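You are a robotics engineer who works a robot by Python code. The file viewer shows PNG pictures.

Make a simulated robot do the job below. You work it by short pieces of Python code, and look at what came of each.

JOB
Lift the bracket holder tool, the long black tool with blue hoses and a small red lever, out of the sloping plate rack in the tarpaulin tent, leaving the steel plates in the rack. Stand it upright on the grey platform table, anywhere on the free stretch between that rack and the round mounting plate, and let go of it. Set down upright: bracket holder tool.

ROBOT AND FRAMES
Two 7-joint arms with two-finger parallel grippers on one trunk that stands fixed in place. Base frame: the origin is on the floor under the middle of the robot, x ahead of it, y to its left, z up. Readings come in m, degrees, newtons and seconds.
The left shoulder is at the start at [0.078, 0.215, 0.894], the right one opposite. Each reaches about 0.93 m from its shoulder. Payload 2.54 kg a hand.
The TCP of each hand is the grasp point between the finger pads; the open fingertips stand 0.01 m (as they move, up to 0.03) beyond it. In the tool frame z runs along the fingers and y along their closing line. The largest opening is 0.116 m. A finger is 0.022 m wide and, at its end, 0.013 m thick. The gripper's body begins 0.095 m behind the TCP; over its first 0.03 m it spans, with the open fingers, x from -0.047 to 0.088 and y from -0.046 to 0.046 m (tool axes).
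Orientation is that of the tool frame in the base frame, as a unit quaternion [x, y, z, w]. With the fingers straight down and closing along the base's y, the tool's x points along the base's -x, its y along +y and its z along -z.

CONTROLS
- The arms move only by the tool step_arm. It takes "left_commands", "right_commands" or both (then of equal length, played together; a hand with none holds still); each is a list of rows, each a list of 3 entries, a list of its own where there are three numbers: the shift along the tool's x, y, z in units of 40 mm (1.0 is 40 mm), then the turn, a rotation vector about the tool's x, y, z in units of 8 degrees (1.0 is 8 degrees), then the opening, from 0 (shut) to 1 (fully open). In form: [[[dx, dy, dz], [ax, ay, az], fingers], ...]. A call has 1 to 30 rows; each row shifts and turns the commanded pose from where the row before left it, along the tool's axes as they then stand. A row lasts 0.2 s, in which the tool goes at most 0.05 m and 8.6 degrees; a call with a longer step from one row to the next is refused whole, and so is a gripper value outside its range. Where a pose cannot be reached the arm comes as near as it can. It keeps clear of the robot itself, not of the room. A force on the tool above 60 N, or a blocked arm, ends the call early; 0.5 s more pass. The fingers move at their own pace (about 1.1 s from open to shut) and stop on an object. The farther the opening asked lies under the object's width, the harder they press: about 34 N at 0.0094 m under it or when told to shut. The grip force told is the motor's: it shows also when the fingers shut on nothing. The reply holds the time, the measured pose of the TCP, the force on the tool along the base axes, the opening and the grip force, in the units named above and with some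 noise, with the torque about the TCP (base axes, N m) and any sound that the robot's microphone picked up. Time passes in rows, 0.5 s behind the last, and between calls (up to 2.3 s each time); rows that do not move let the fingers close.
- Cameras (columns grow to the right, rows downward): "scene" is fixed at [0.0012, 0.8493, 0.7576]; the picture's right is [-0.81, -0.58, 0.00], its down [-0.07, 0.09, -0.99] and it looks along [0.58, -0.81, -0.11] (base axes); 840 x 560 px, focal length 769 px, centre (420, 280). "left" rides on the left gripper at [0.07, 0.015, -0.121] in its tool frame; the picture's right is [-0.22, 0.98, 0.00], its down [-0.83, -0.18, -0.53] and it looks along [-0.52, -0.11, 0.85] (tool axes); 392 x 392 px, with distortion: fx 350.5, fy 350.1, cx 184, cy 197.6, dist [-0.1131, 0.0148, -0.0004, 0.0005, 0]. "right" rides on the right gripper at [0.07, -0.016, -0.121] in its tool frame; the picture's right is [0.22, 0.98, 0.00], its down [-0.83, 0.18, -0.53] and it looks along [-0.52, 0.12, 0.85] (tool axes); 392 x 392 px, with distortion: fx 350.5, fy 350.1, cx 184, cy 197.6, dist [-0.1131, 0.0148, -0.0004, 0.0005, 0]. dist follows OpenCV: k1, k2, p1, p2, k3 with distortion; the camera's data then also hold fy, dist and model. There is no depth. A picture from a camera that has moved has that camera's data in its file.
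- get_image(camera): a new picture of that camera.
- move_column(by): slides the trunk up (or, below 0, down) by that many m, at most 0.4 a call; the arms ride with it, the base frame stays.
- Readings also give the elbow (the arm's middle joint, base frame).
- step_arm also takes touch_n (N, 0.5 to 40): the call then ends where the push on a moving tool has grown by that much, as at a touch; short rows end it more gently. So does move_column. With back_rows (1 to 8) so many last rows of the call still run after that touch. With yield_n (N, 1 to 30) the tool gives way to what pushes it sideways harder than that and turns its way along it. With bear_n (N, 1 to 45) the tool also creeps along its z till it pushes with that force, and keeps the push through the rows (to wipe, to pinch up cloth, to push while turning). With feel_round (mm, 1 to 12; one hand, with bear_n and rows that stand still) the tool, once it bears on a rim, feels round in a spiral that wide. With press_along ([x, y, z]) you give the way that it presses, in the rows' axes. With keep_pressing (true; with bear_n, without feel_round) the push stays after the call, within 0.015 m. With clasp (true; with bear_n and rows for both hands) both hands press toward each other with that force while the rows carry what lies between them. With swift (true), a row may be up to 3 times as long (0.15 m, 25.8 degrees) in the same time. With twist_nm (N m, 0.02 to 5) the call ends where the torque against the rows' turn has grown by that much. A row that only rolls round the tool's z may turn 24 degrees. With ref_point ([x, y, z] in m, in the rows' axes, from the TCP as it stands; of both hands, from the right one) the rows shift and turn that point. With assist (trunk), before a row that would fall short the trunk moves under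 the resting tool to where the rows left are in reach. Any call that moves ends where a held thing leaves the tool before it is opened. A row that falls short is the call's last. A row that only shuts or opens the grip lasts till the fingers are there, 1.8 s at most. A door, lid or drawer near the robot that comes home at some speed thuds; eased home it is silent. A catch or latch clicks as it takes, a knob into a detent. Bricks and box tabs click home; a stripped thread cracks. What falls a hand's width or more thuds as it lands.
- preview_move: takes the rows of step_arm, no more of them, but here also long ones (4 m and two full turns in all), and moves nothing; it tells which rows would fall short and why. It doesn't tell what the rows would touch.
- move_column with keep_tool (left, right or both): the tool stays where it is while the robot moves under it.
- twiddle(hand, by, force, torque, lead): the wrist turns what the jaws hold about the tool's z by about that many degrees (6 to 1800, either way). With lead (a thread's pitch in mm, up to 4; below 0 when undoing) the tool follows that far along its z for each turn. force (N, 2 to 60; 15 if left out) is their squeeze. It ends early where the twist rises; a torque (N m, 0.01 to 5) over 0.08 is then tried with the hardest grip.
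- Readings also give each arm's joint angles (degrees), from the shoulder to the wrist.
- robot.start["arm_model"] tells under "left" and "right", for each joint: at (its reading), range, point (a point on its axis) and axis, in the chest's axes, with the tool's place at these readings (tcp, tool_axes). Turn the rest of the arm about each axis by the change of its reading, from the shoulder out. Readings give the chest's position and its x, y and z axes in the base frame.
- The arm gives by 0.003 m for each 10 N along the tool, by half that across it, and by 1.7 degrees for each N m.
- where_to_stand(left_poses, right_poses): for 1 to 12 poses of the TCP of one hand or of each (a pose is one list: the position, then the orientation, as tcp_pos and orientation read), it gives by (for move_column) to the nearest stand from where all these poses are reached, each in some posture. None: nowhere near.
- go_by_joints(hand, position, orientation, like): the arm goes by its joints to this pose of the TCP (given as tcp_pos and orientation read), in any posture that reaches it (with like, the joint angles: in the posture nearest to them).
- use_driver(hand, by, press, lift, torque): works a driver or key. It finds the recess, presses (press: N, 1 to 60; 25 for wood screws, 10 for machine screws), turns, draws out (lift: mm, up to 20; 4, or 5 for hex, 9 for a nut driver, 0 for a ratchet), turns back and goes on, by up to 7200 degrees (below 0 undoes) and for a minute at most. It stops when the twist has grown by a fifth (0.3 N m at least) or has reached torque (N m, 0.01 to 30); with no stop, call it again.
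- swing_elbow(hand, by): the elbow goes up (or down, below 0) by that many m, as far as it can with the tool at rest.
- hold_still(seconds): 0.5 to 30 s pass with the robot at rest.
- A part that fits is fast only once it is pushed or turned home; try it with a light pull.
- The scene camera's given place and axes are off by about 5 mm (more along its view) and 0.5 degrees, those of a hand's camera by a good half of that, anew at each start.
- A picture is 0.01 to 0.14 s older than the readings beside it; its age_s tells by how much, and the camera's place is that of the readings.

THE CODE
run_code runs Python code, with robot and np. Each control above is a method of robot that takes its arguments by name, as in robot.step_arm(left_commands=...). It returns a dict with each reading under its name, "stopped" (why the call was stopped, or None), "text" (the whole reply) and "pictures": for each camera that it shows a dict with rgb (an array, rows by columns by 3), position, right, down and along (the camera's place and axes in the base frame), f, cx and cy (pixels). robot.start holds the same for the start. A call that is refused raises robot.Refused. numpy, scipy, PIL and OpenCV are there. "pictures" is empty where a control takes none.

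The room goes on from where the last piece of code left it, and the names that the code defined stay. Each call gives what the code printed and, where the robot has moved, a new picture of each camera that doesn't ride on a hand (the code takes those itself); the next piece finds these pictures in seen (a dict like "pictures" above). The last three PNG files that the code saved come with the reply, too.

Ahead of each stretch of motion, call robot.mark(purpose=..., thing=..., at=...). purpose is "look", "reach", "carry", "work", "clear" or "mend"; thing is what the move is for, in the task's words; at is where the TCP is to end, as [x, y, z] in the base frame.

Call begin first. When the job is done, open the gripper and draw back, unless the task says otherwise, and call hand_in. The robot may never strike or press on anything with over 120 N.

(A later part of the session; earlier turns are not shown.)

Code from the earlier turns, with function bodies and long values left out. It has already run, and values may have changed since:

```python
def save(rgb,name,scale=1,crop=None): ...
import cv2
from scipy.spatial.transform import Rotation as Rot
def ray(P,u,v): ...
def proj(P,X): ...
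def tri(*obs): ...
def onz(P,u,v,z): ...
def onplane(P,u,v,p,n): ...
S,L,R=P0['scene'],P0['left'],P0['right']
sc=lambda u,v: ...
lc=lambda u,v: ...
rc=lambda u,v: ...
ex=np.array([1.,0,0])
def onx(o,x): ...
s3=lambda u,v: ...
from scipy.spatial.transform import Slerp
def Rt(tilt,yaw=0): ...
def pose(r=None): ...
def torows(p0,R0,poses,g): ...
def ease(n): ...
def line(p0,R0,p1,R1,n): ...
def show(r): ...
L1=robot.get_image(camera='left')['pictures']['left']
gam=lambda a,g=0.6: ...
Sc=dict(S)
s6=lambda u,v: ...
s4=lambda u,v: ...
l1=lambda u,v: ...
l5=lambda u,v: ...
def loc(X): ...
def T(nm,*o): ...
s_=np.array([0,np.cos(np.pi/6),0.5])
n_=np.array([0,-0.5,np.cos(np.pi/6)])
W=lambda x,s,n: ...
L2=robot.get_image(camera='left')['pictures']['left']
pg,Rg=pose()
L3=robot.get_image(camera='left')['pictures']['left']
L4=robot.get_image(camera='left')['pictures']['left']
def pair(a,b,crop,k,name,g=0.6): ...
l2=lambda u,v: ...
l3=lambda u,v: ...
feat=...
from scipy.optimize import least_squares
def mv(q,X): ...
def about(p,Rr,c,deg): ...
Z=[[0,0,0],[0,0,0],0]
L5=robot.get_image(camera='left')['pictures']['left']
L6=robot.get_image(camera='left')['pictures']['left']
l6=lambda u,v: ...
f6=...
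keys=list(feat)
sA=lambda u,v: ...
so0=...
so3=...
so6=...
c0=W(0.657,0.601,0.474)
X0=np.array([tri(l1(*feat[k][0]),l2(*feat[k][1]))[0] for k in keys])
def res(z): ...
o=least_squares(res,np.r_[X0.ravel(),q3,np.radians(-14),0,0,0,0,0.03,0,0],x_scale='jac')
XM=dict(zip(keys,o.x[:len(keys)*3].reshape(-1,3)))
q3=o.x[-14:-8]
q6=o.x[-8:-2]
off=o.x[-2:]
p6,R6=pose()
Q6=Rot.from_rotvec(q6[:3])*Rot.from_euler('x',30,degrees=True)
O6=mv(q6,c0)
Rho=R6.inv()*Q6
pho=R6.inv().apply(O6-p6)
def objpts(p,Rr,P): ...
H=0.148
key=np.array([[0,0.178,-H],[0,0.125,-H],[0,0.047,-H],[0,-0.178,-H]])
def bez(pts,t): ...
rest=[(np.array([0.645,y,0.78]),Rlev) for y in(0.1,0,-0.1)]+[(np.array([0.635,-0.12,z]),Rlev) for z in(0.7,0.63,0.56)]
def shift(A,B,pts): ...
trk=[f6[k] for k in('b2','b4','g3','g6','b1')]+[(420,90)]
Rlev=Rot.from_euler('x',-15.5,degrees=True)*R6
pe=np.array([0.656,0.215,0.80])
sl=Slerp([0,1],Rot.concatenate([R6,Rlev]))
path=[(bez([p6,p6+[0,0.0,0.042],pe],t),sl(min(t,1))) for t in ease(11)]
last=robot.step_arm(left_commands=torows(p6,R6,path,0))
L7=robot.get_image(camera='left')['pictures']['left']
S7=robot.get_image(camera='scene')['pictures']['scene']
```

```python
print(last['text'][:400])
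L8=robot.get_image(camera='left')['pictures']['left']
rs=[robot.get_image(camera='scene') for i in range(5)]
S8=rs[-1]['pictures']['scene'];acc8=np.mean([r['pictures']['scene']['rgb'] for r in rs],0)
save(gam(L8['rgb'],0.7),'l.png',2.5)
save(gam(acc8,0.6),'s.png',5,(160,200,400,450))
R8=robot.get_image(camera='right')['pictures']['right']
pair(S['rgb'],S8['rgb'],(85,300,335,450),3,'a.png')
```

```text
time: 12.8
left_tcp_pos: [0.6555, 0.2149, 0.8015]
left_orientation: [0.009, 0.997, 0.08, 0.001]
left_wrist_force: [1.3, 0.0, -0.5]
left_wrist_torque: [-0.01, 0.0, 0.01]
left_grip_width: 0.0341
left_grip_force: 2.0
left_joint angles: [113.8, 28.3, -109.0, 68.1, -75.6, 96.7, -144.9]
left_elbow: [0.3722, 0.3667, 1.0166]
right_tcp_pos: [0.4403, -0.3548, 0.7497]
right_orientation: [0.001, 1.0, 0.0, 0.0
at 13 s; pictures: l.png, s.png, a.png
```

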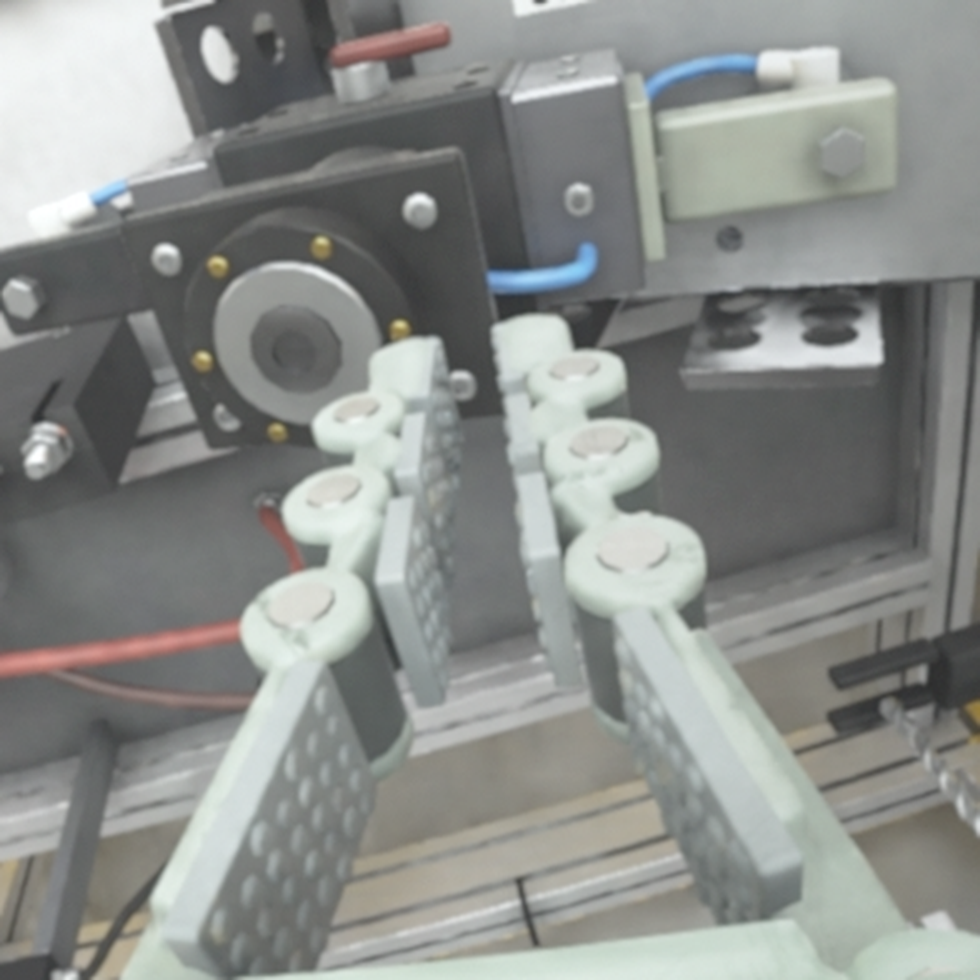

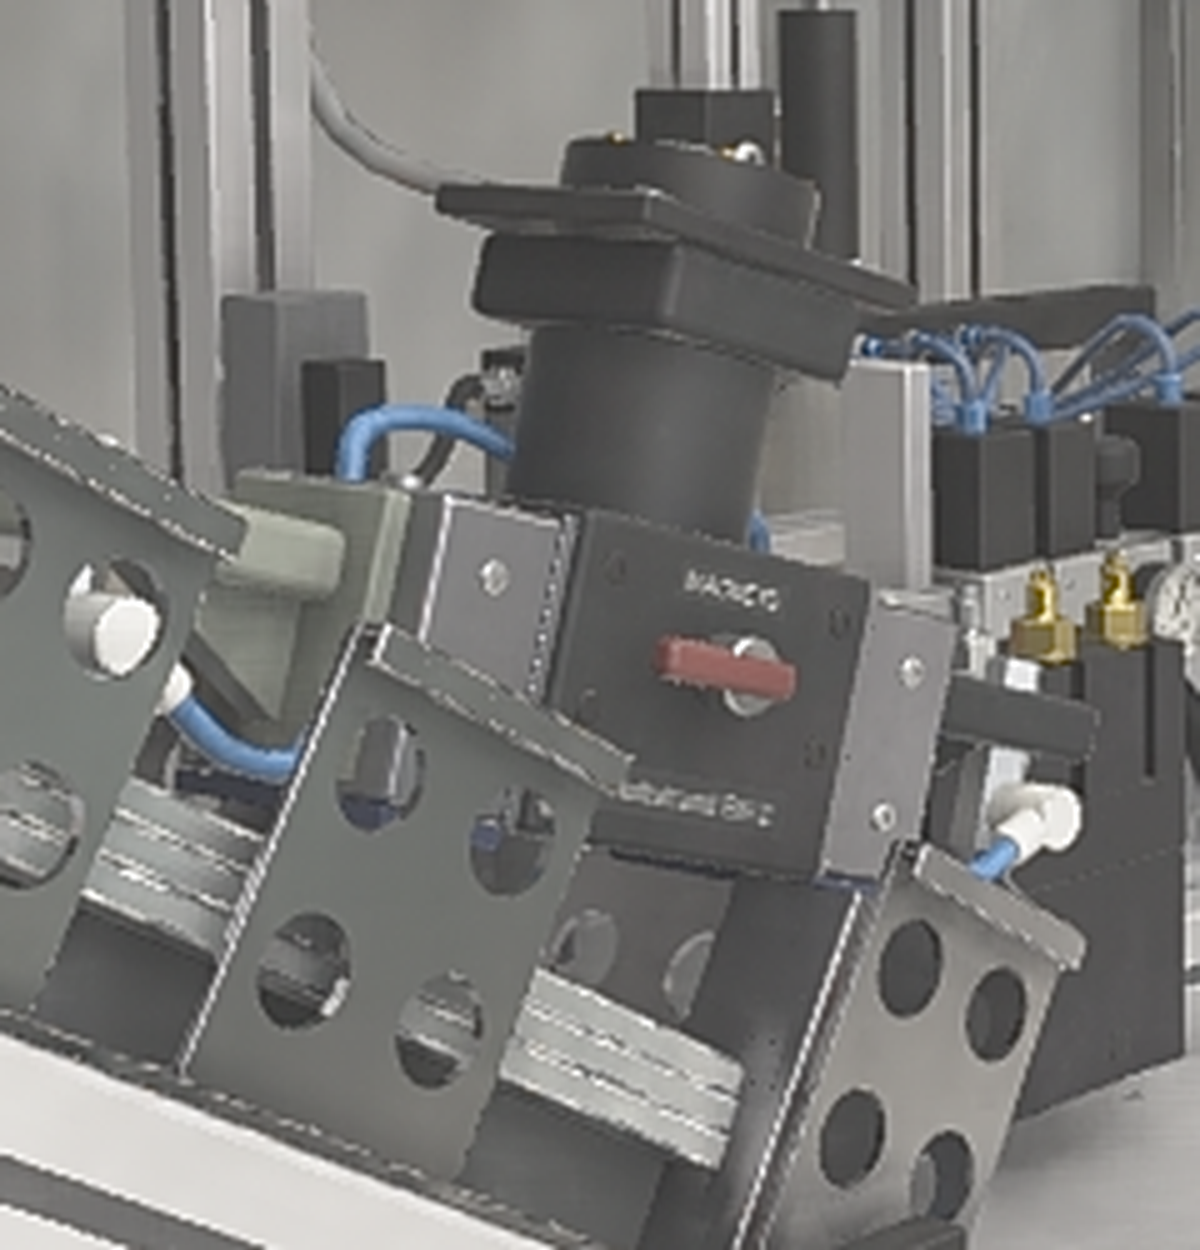

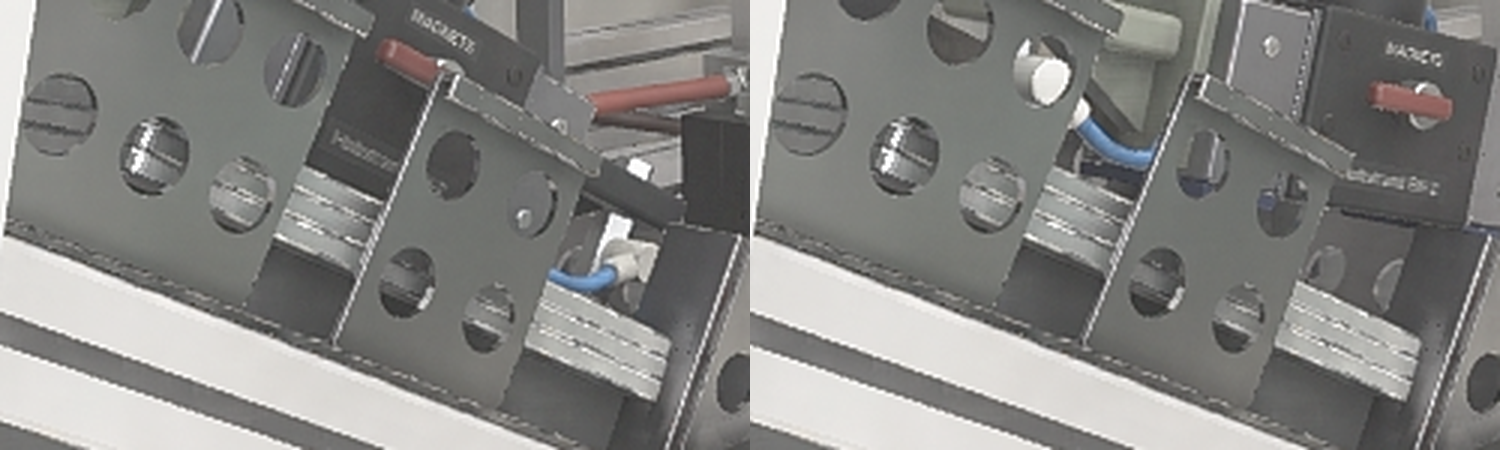

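```python
l8=lambda u,v:(L8,u/2.5-0.3,v/2.5-0.3)
f8={'g1':(321,247),'g2':(218,267),'g3':(202,361),'g4':(277,432),'g6':(400,328),'b1':(420,210),'b2':(166,259),'b3':(461,385),'c1':(460,155),'c4':(210,447),'m1':(498,92),'m2':(215,152),'s1':(567,73)}
sB=lambda u,v:(160+u/5-0.4,200+v/5-0.4)
so8={'c1':sB(650,191),'c2':sB(917,291),'c3':sB(441,185),'g1':sB(728,153),'s1':sB(494,577),'s2':sB(912,671),'m1':sB(584,511),'m2':sB(870,581)}
def fit(Lp,f,so,q0):
    def res(q):
        r=[]
        for k,(u,v) in f.items(): r+=list(proj(Lp,mv(q,XM[k]))[0]-(u/2.5-0.3,v/2.5-0.3))
        for k in so: r+=list(2*(proj(Sc,mv(q,XM[k]))[0]+off-so[k]))
        return r
    o=least_squares(res,q0,x_scale='jac');print('rms',np.sqrt(np.mean(o.fun**2)).round(2));return o.x
q8=fit(L8,f8,so8,np.r_[np.radians(-16),0,0,0,-0.09,-0.02])
Q8=Rot.from_rotvec(q8[:3])*Rot.from_euler('x',30,degrees=True);O8=mv(q8,c0)
print(O8,Q8.as_euler('xyz',degrees=True))
for k in key: Y=O8+Q8.apply(k);print(k,Y.round(3),loc(Y))
# body bottom edge and hose top in the tool's own axes
So=dict(Sc);So['cx']+=off[0];So['cy']+=off[1]
for nm,uv_,x in[('body bottom',sB(810,880),-0.04),('hose top',sB(410,405),0.018),('fl bottom',sB(645,220),-0.035),('block up bot',sB(665,325),-0.034),('block low bot',sB(840,382),-0.034)]:
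    Y=onplane(So,*uv_,O8+Q8.apply([x,0,0]),Q8.apply([1,0,0]));print(nm,Q8.inv().apply(Y-O8).round(4))
for nm,uv_,z in[('hose',(540,279),-0.053),('hose end',(588,250),-0.072),('hex up',(842,152),-0.078),('hex low',(22,298),-0.078),('arm end',(896,140),-0.082)]:
    Y=onplane(*l8(*uv_),O8+Q8.apply([0,0,z]),Q8.apply([0,0,1]));print(nm,Q8.inv().apply(Y-O8).round(4))
# pad corners in the hand frame at 0.0935 opening (near edge x=0.011)
pg_,Rg_=pg,Rg
for nm,uv_ in[('pad1 top',(793,365)),('pad2 bot',(798,368)),('pad2 top',(840,432)),('pad3 bot',(868,452)),('pad3 top',(930,525))]:
    Y=onplane(*l2(*uv_),pg+Rg.apply([0,0.0467,0]),Rg.apply([0,1,0]));print(nm,Rg.inv().apply(Y-pg).round(4))
```

```text
rms 1.06
[0.65837155 0.18952243 0.69675089] [16.91393521 -0.30102978 -1.38524631]
[ 0.     0.178 -0.148] [0.664 0.403 0.607] [0.664  0.6523 0.3242]
[ 0.     0.125 -0.148] [0.663 0.352 0.592] [0.6629 0.6007 0.3362]
[ 0.     0.047 -0.148] [0.661 0.278 0.569] [0.6612 0.5247 0.3539]
[ 0.    -0.178 -0.148] [0.656 0.062 0.503] [0.6563 0.3056 0.4048]
body bottom [-0.04   -0.0413 -0.1442]
hose top [ 0.018   0.0576 -0.0538]
fl bottom [-0.035   0.0475 -0.0055]
block up bot [-0.034   0.0342 -0.0266]
block low bot [-0.034  -0.0246 -0.0271]
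hose [ 0.0165  0.0556 -0.053 ]
hose end [ 0.0155  0.0705 -0.0721]
hex up [-0.0018  0.152  -0.078 ]
hex low [-0.0023 -0.1442 -0.078 ]
arm end [-0.0022  0.1695 -0.082 ]
pad1 top [ 0.0204  0.0467 -0.0255]
pad2 bot [ 0.0208  0.0467 -0.0273]
pad2 top [ 0.0195  0.0467 -0.0409]
pad3 bot [ 0.0214  0.0467 -0.0485]
pad3 top [ 0.0222  0.0467 -0.0619]
at 13 s; pictures: none, as the robot has not moved
```

```python
p0,R0=pose();p0=p0+(L8['position']-L7['position']);print(p0)
ax=Q8.apply([0,0,1])
G=O8+Q8.apply([0,0.0008,-0.018])
Rg2=Rt(16.9,-1.2)
sl=Slerp([0,1],Rot.concatenate([R0,Rg2]))
A=G+0.05*ax
path=[]
for i in range(1,9):
    t=i/8;u=t*t*(2-t)
    path.append((bez([p0,G+0.085*ax,A],u),sl(min(1,0.5-0.5*np.cos(np.pi*t)))))
for d in(0.039,0.027,0.015,0.005,0): path.append((G+d*ax,Rg2))
for p,Rr in path: print([Q8.inv().apply(p+Rr.apply([0,sy*0.058,0.01])-O8).round(3).tolist() for sy in(1,-1)])
robot.mark(purpose="mend",thing="bracket holder tool",at=G.round(3).tolist())
last=robot.step_arm(left_commands=torows(p0,R0,path,1)+[Z]);show(last)
L9=robot.get_image(camera='left')['pictures']['left']
S9=robot.get_image(camera='scene')['pictures']['scene']
save(gam(L9['rgb'],0.7),'l.png',2.5)
save(gam(S9['rgb'],0.7),'s.png',5,(190,150,400,400))
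```

```text
[0.6555 0.2149 0.8015]
[[-0.003, 0.108, 0.074], [-0.003, -0.007, 0.089]]
[[-0.003, 0.1, 0.07], [-0.002, -0.015, 0.084]]
[[-0.002, 0.09, 0.065], [-0.002, -0.026, 0.076]]
[[-0.001, 0.079, 0.058], [-0.001, -0.037, 0.066]]
[[-0.001, 0.07, 0.05], [-0.001, -0.046, 0.055]]
[[-0.0, 0.063, 0.041], [-0.0, -0.053, 0.043]]
[[-0.0, 0.06, 0.031], [-0.0, -0.056, 0.032]]
[[-0.0, 0.059, 0.022], [0.0, -0.057, 0.022]]
[[-0.0, 0.059, 0.011], [0.0, -0.057, 0.011]]
[[-0.0, 0.059, -0.001], [0.0, -0.057, -0.001]]
[[-0.0, 0.059, -0.013], [0.0, -0.057, -0.013]]
[[-0.0, 0.059, -0.023], [0.0, -0.057, -0.023]]
[[-0.0, 0.059, -0.028], [0.0, -0.057, -0.028]]
{'stopped': None, 'time': 17.3, 'left_tcp_pos': [0.6576, 0.193, 0.6801], 'left_orientation': [0.011, 0.99, 0.143, 0.001], 'left_wrist_force': [-0.7, -3.9, 1.0], 'left_wrist_torque': [-0.4, 0.06, -0.17], 'left_grip_width': 0.0926, 'left_grip_force': 31.6, 'left_joint angles': [104.4, 23.5, -113.6, 70.7, -83.6, 89.3, -137.4], 'left_elbow': [0.3997, 0.3364, 0.97], "left joints allow a turn about the tool's z of": [30.0, -310.0], 'chest position': [0.0486, 0.0002, 0.8944]}
at 17 s; pictures: scene, l.png, s.png
```

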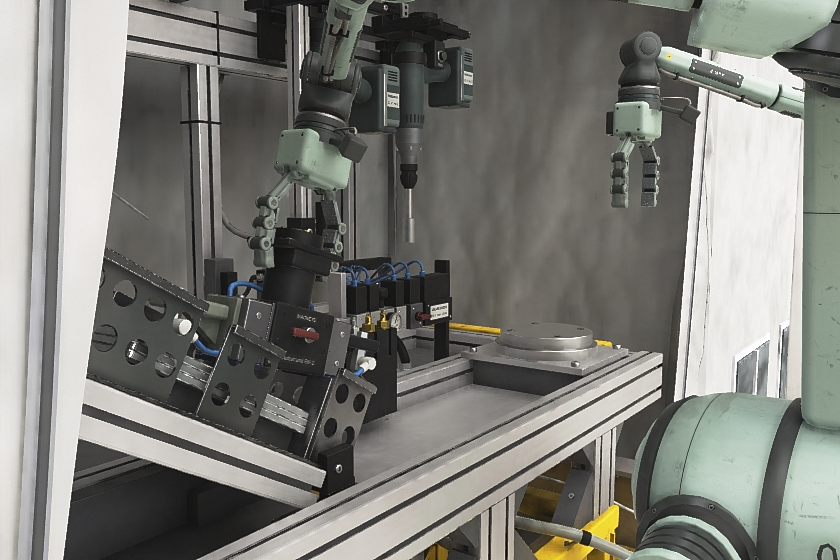

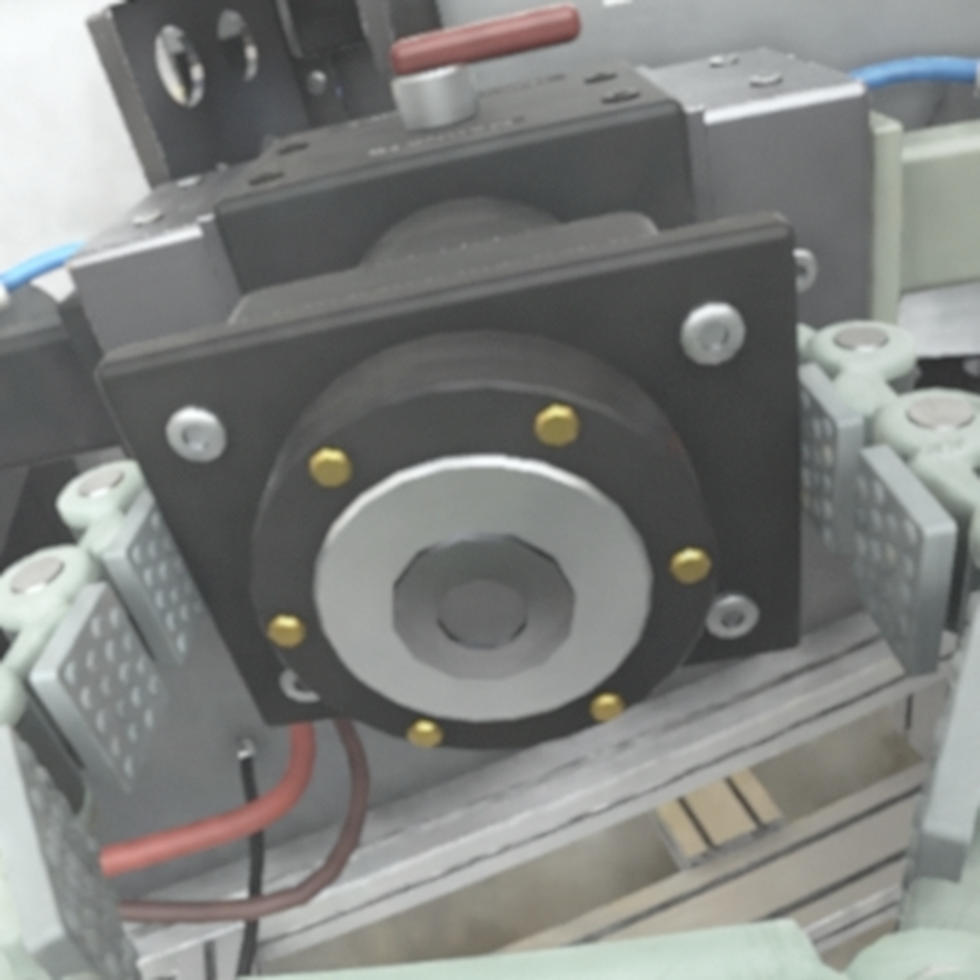

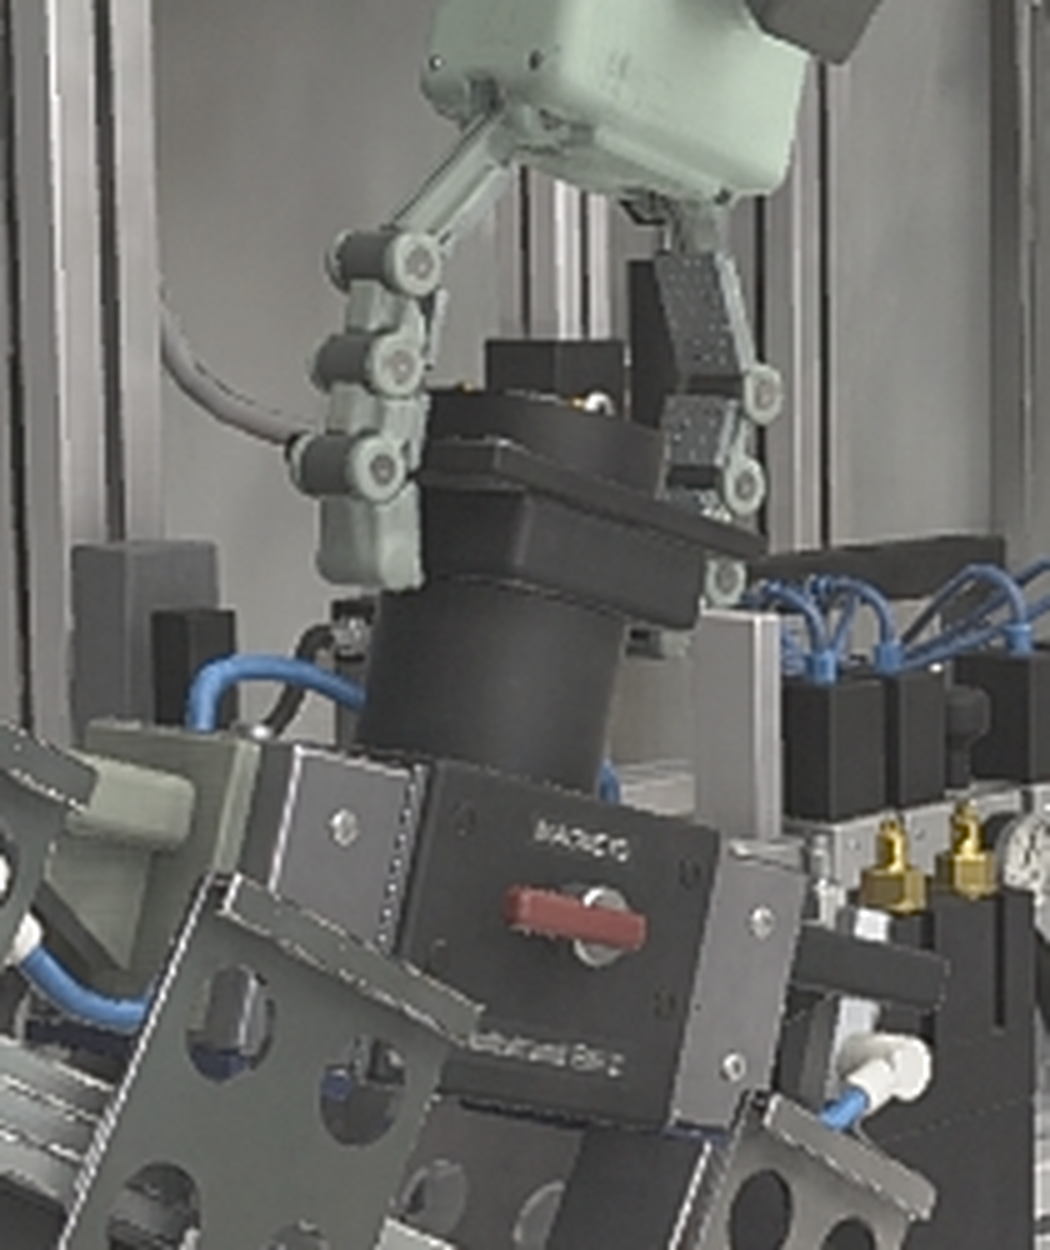

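```python
p9,R9=pose()
Rho=R9.inv()*Q8;pho=R9.inv().apply(O8-p9)
cup=O8+Q8.apply(key[0])
Qt=Rot.identity()
sq=Slerp([0,1],Rot.concatenate([Q8,Qt]))
path=[]
for t in ease(11):
    Q=sq(min(t,1));c=cup+np.array([-0.005*t,-0.045*t*t,0.004*t+0.010*min(1,(t/0.35))**0.6])
    O=c-Q.apply(key[0]);Rr=Q*Rho.inv();p=O-Rr.apply(pho);path.append((p,Rr));print(p.round(3),loc(c))
robot.mark(purpose="carry",thing="bracket holder tool",at=path[-1][0].round(3).tolist())
last=robot.step_arm(left_commands=torows(p9,R9,path,0));show(last)
L10=robot.get_image(camera='left')['pictures']['left']
S10=robot.get_image(camera='scene')['pictures']['scene']
trk=[(196,434),(286,631),(330,467),(690,566),(713,334),(733,616),(435,95)]
print(shift(L9,L10,trk))
save(gam(L10['rgb'],0.7),'l.png',2.5)
save(gam(S10['rgb'],0.7),'s.png',4,(150,100,450,400))
```

```text
[0.658 0.193 0.683] [0.6639 0.6532 0.3259]
[0.658 0.194 0.689] [0.6636 0.6543 0.3282]
[0.658 0.196 0.698] [0.6631 0.6548 0.3312]
[0.658 0.196 0.708] [0.6625 0.6541 0.3349]
[0.658 0.196 0.718] [0.6619 0.651  0.3385]
[0.658 0.194 0.727] [0.6611 0.6457 0.3422]
[0.658 0.19  0.735] [0.6605 0.6392 0.3466]
[0.658 0.186 0.742] [0.6599 0.6323 0.3512]
[0.658 0.182 0.747] [0.6594 0.6261 0.3551]
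[0.658 0.179 0.751] [0.6591 0.6219 0.3579]
[0.658 0.178 0.752] [0.659  0.6203 0.3588]
{'stopped': None, 'time': 20.6, 'left_tcp_pos': [0.6579, 0.1798, 0.7508], 'left_orientation': [-0.003, 1.0, 0.002, -0.008], 'left_wrist_force': [-0.1, 0.6, -28.6], 'left_wrist_torque': [0.0, -0.01, -0.03], 'left_grip_width': 0.0926, 'left_grip_force': 31.9, 'left_joint angles': [107.7, 29.6, -105.6, 69.5, -73.1, 90.1, -142.0], 'left_elbow': [0.3777, 0.3703, 0.9873], "left joints allow a turn about the tool's z of": [30.0, -320.0], 'chest position': [0.0503, 0.0006, 0.8952]}
[[0.6200000047683716, -0.9100000262260437], [0.6499999761581421, -1.0099999904632568], [1.1100000143051147, -1.3700000047683716], [0.5299999713897705, -1.3700000047683716], [0.2800000011920929, -1.1799999475479126], [0.07999999821186066, -0.8799999952316284], [-1.7699999809265137, 1.1799999475479126]]
at 21 s; pictures: scene, l.png, s.png
```

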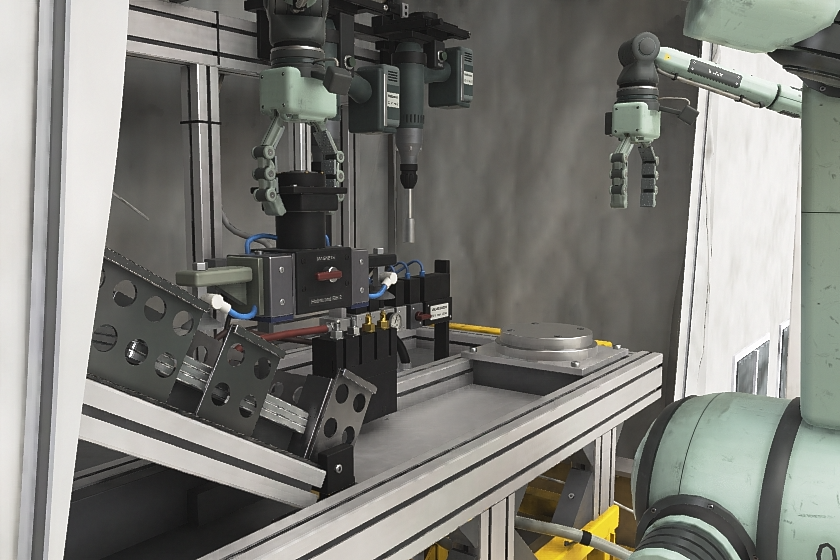

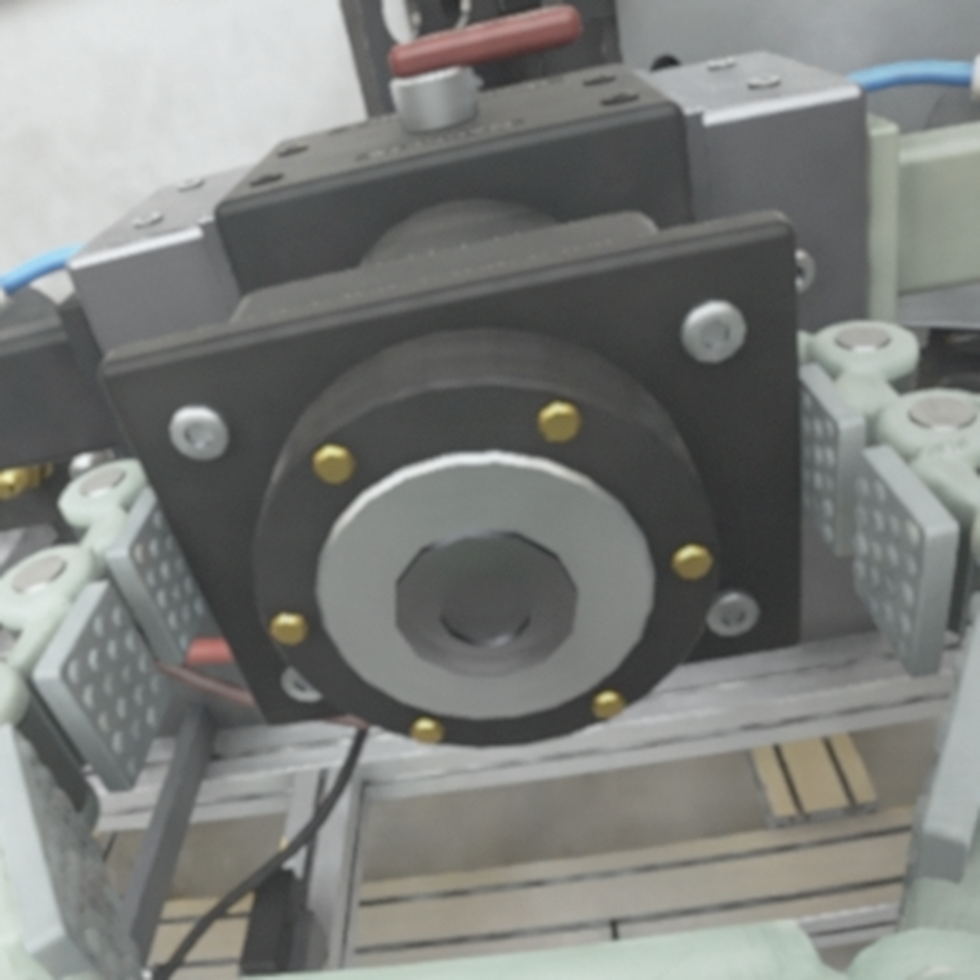

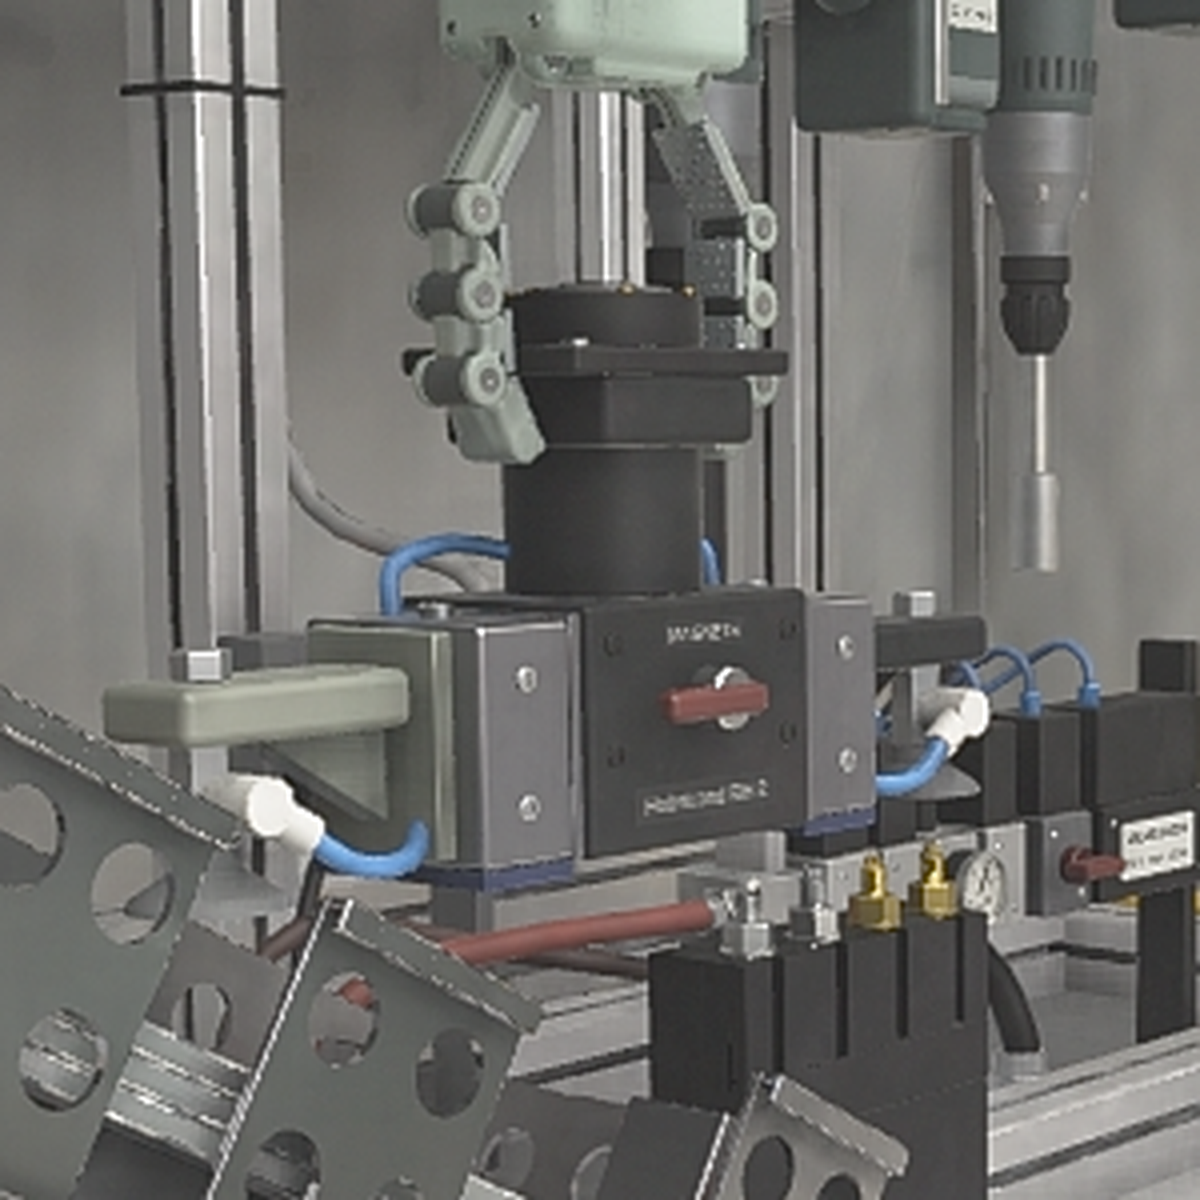

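```python
f10={'g1':(559,422),'g2':(334,464),'g3':(288,628),'g4':(427,731),'g5':(608,704),'g6':(692,562),'b1':(714,331),'b2':(199,432),'b3':(733,613),'c1':(793,228),'c2':(102,370),'c3':(800,643),'c4':(270,723),'m1':(682,107),'m2':(216,216),'s1':(763,82),'s2':(149,219),'h1':(619,99),'h2':(265,180)}
sC=lambda u,v:(150+u/4-0.38,100+v/4-0.38)
so10={'c1':sC(574,350),'c2':sC(788,352),'c3':sC(404,350),'g1':sC(627,289),'s1':sC(527,679),'s2':sC(846,644),'m1':sC(587,603),'m2':sC(803,589)}
q10=fit(L10,f10,so10,np.r_[np.radians(-30),0,0,0,-0.1,0.05])
Q10=Rot.from_rotvec(q10[:3])*Rot.from_euler('x',30,degrees=True);O10=mv(q10,c0)
print(O10,Q10.as_euler('xyz',degrees=True))
print('pad bottom',onplane(So,*sC(490,890),O10+[-0.036,0,0],ex),'cup',onplane(So,*sC(205,920),O10,ex),onplane(So,*sC(920,795),O10,ex))
print('front rail inner',[onz(*rc(*p),0.44) for p in[(400,298),(900,405)]],onz(*lc(60,35),0.44))
print('block foot',tri((So,60+1010/3,170+722/3),lc(168,368)),'corner',tri((So,330+430/3,280+312/3),rc(338,598)))
p10,R10=pose()
Rho=R10.inv()*Q10;pho=R10.inv().apply(O10-p10)
Rend=Rho.inv()
pe=np.array([0.628,-0.095,0.565])
ctrl=[p10,[0.655,-0.06,0.751],[0.628,-0.095,0.77],pe]
ts=np.linspace(0,1,400);C=np.array([bez(ctrl,t) for t in ts]);Ls=np.r_[0,np.cumsum(np.linalg.norm(np.diff(C,axis=0),axis=1))]
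sl=Slerp([0,1],Rot.concatenate([R10,Rend]))
path=[(bez(ctrl,np.interp(u*Ls[-1],Ls,ts)),sl(min(u,1))) for u in ease(20)]
for p,Rr in path: print(p.round(3),objpts(p,Rr,key[0]).round(3))
rows=torows(p10,R10,path,0)
print(robot.preview_move(left_commands=rows+[[[0,0,1.2],[0,0,0],0]])['text'])
```

```text
rms 1.23
[0.6589549  0.18051335 0.76712883] [0.33143462 0.69487076 0.75971449]
pad bottom [0.623  0.2663 0.6202] cup [0.659  0.3339 0.6178] [0.659  0.0333 0.6186]
front rail inner [array([ 0.5285, -0.3675,  0.44  ]), array([ 0.5275, -0.0824,  0.44  ])] [ 0.5307 -0.0551  0.44  ]
block foot (array([ 0.7092, -0.0717,  0.4281]), [0.0016, 0.0016]) corner (array([ 0.7591, -0.3712,  0.4037]), [0.0015, 0.0015])
[0.658 0.177 0.751] [0.655 0.357 0.62 ]
[0.658 0.17  0.751] [0.655 0.349 0.62 ]
[0.658 0.157 0.751] [0.655 0.337 0.62 ]
[0.657 0.14  0.751] [0.654 0.32  0.62 ]
[0.657 0.119 0.751] [0.654 0.298 0.62 ]
[0.656 0.094 0.751] [0.653 0.274 0.62 ]
[0.654 0.066 0.751] [0.652 0.246 0.62 ]
[0.652 0.036 0.751] [0.65  0.216 0.62 ]
[0.649 0.005 0.749] [0.648 0.184 0.618]
[ 0.645 -0.027  0.743] [0.644 0.152 0.612]
[ 0.64  -0.056  0.73 ] [0.639 0.123 0.598]
[ 0.635 -0.076  0.706] [0.635 0.103 0.575]
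[ 0.632 -0.086  0.678] [0.632 0.093 0.546]
[ 0.63  -0.091  0.651] [0.63  0.088 0.519]
[ 0.629 -0.093  0.626] [0.629 0.085 0.494]
[ 0.628 -0.094  0.605] [0.629 0.084 0.473]
[ 0.628 -0.095  0.588] [0.629 0.084 0.456]
[ 0.628 -0.095  0.575] [0.629 0.084 0.444]
[ 0.628 -0.095  0.568] [0.629 0.084 0.436]
[ 0.628 -0.095  0.565] [0.629 0.084 0.433]
every row is in reach
at 21 s; pictures: scene
```

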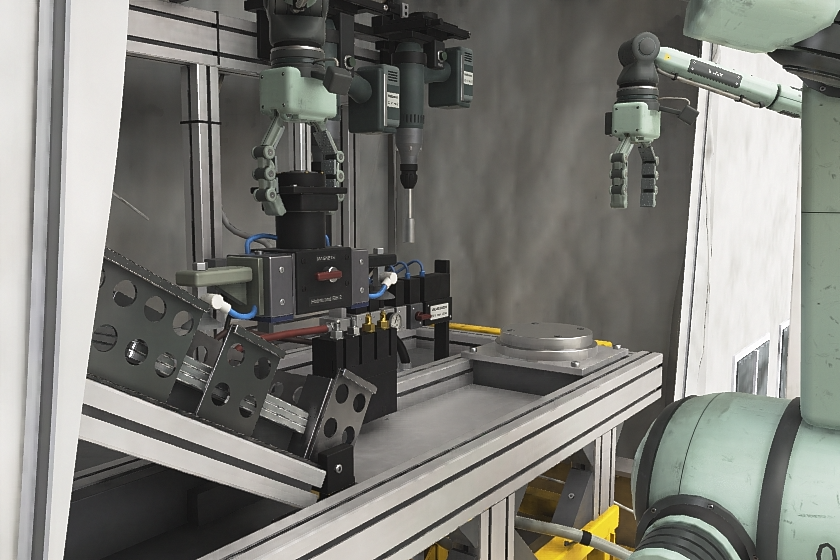

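```python
pe=np.array([0.628,-0.10,0.569])
ctrl=[p10,[0.655,-0.06,0.751],[0.628,-0.10,0.77],pe]
C=np.array([bez(ctrl,t) for t in ts]);Ls=np.r_[0,np.cumsum(np.linalg.norm(np.diff(C,axis=0),axis=1))]
path=[(bez(ctrl,np.interp(u*Ls[-1],Ls,ts)),sl(min(u,1))) for u in ease(20)]
robot.mark(purpose="carry",thing="bracket holder tool",at=[0.628,-0.10,0.537])
last=robot.step_arm(left_commands=torows(p10,R10,path,0));show(last)
L11=robot.get_image(camera='left')['pictures']['left']
S11=robot.get_image(camera='scene')['pictures']['scene']
R11=robot.get_image(camera='right')['pictures']['right']
print(shift(L10,L11,trk))
save(gam(L11['rgb'],0.7),'l.png',2)
save(gam(R11['rgb'],0.8),'r.png',2.5)
save(gam(S11['rgb'],0.7),'s.png',4,(320,240,600,480))
```

```text
{'stopped': None, 'time': 25.6, 'left_tcp_pos': [0.6302, -0.1006, 0.569], 'left_orientation': [0.006, 1.0, -0.002, 0.001], 'left_wrist_force': [0.7, 0.2, -28.3], 'left_wrist_torque': [0.01, 0.01, 0.0], 'left_grip_width': 0.0926, 'left_grip_force': 31.6, 'left_joint angles': [90.8, -6.0, -110.4, 51.1, -76.2, 74.4, -125.7], 'left_elbow': [0.4249, 0.1617, 0.8919], "left joints allow a turn about the tool's z of": [40.0, -310.0], 'chest position': [0.0504, -0.0001, 0.8922]}
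[[0.2199999988079071, 0.10000000149011612], [0.23000000417232513, -0.07000000029802322], [0.3199999928474426, -0.009999999776482582], [0.05000000074505806, 0.3400000035762787], [-0.20000000298023224, 0.7900000214576721], [0.5199999809265137, 75.22000122070312], [192.94000244140625, -42.400001525878906]]
at 26 s; pictures: scene, l.png, r.png, s.png
```

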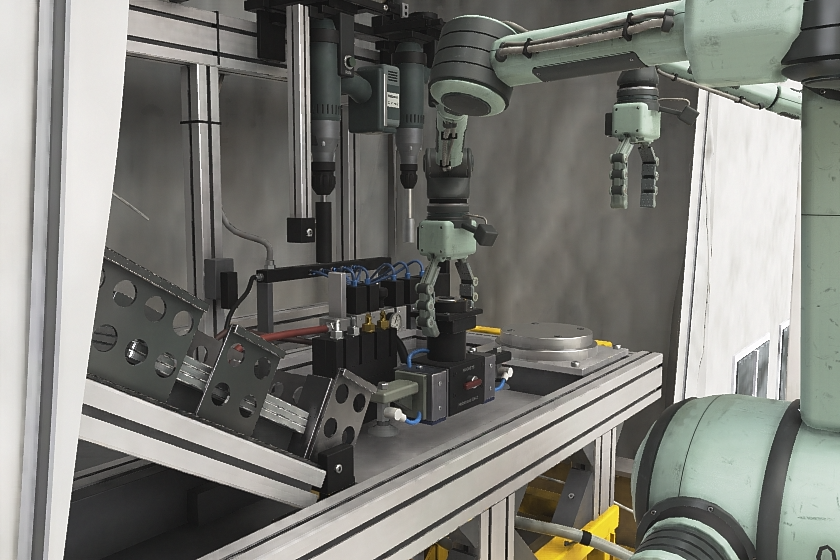

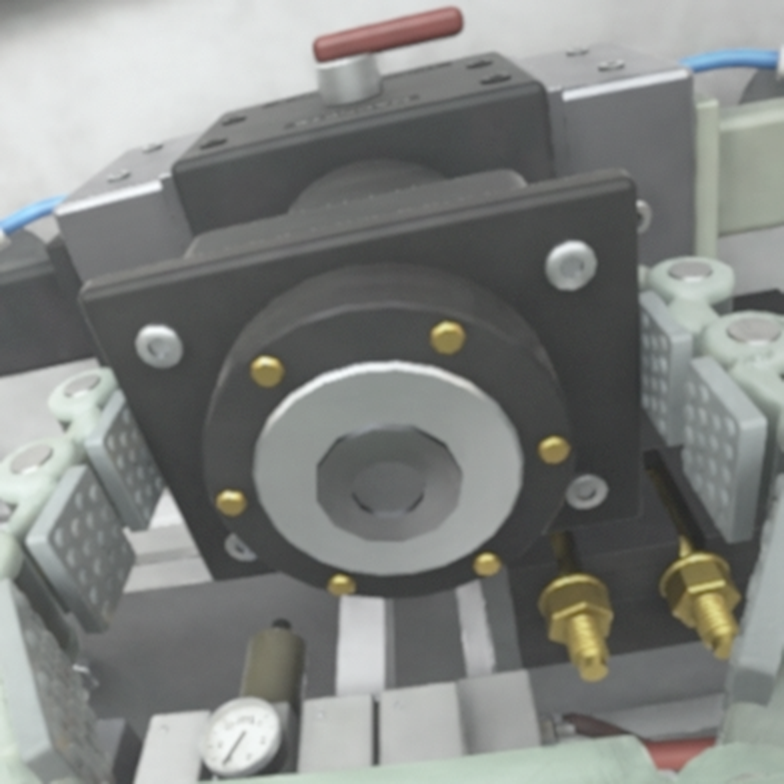

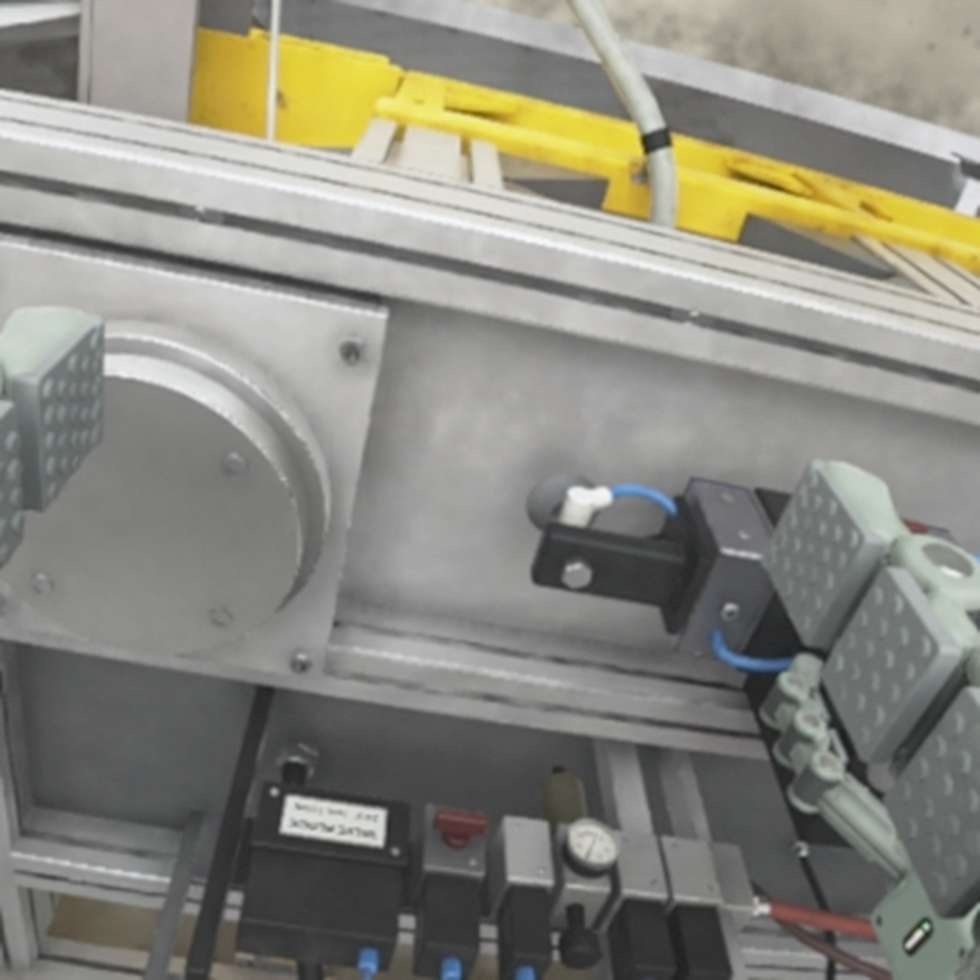

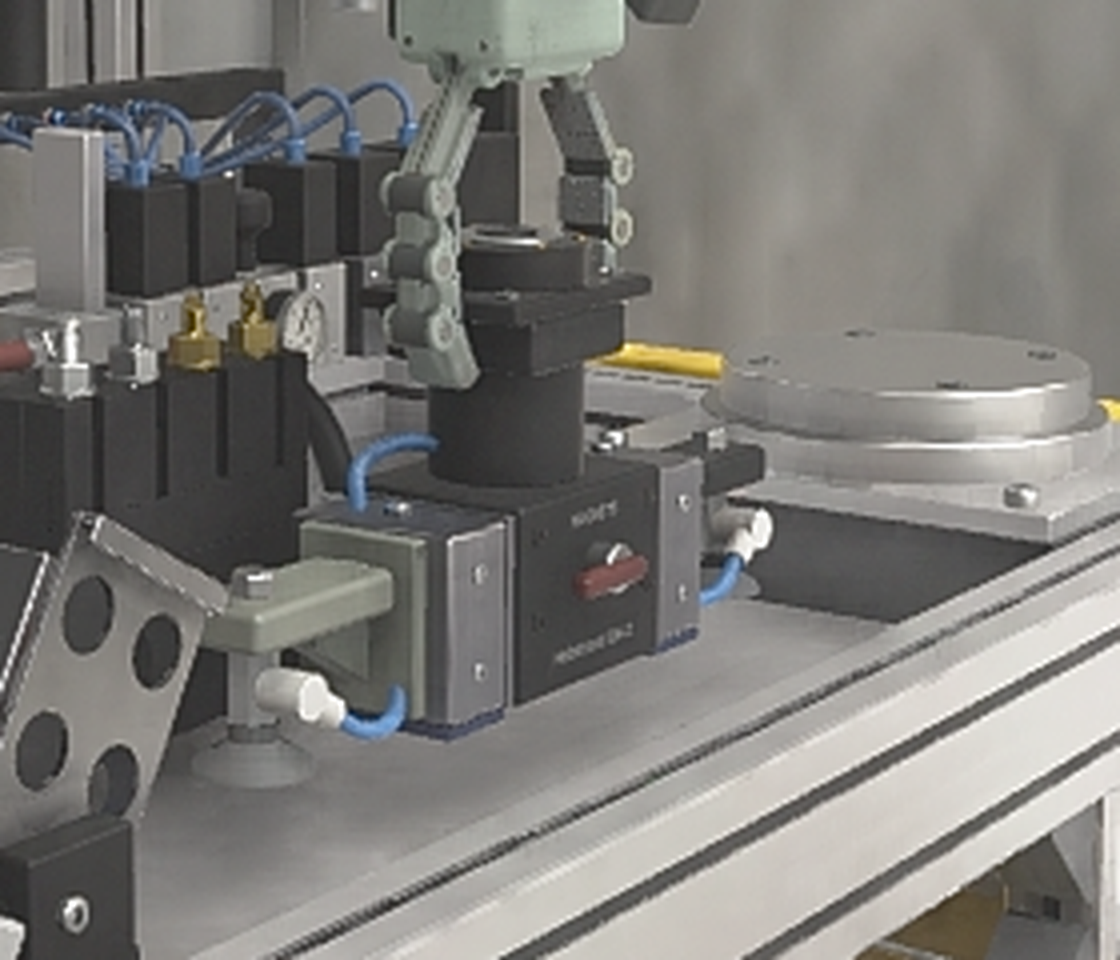

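```python
p0,R0=pose()
path=[(p0-[0,0,0.004*i],R0) for i in range(1,15)]
last=robot.step_arm(left_commands=torows(p0,R0,path,0),touch_n=18);show(last)
S12=robot.get_image(camera='scene')['pictures']['scene']
save(gam(S12['rgb'],0.7),'s.png',4,(320,240,600,480))
```

```text
{'stopped': "stopped in row 13 (left hand): the force on the tool changed by as much as was asked; the commanded pose now lies on the row's line, as far along as the tool got", 'time': 28.8, 'left_tcp_pos': [0.6299, -0.0993, 0.5341], 'left_orientation': [0.006, 1.0, -0.002, 0.004], 'left_wrist_force': [1.8, -2.9, -20.7], 'left_wrist_torque': [0.2, -0.02, -0.14], 'left_grip_width': 0.0926, 'left_grip_force': 31.3, 'left_joint angles': [87.1, -7.0, -111.6, 48.7, -78.0, 71.7, -126.4], 'left_elbow': [0.4215, 0.1524, 0.8684], "left joints allow a turn about the tool's z of": [40.0, -300.0], 'chest position': [0.0501, -0.0001, 0.8921]}
at 29 s; pictures: scene, s.png
```

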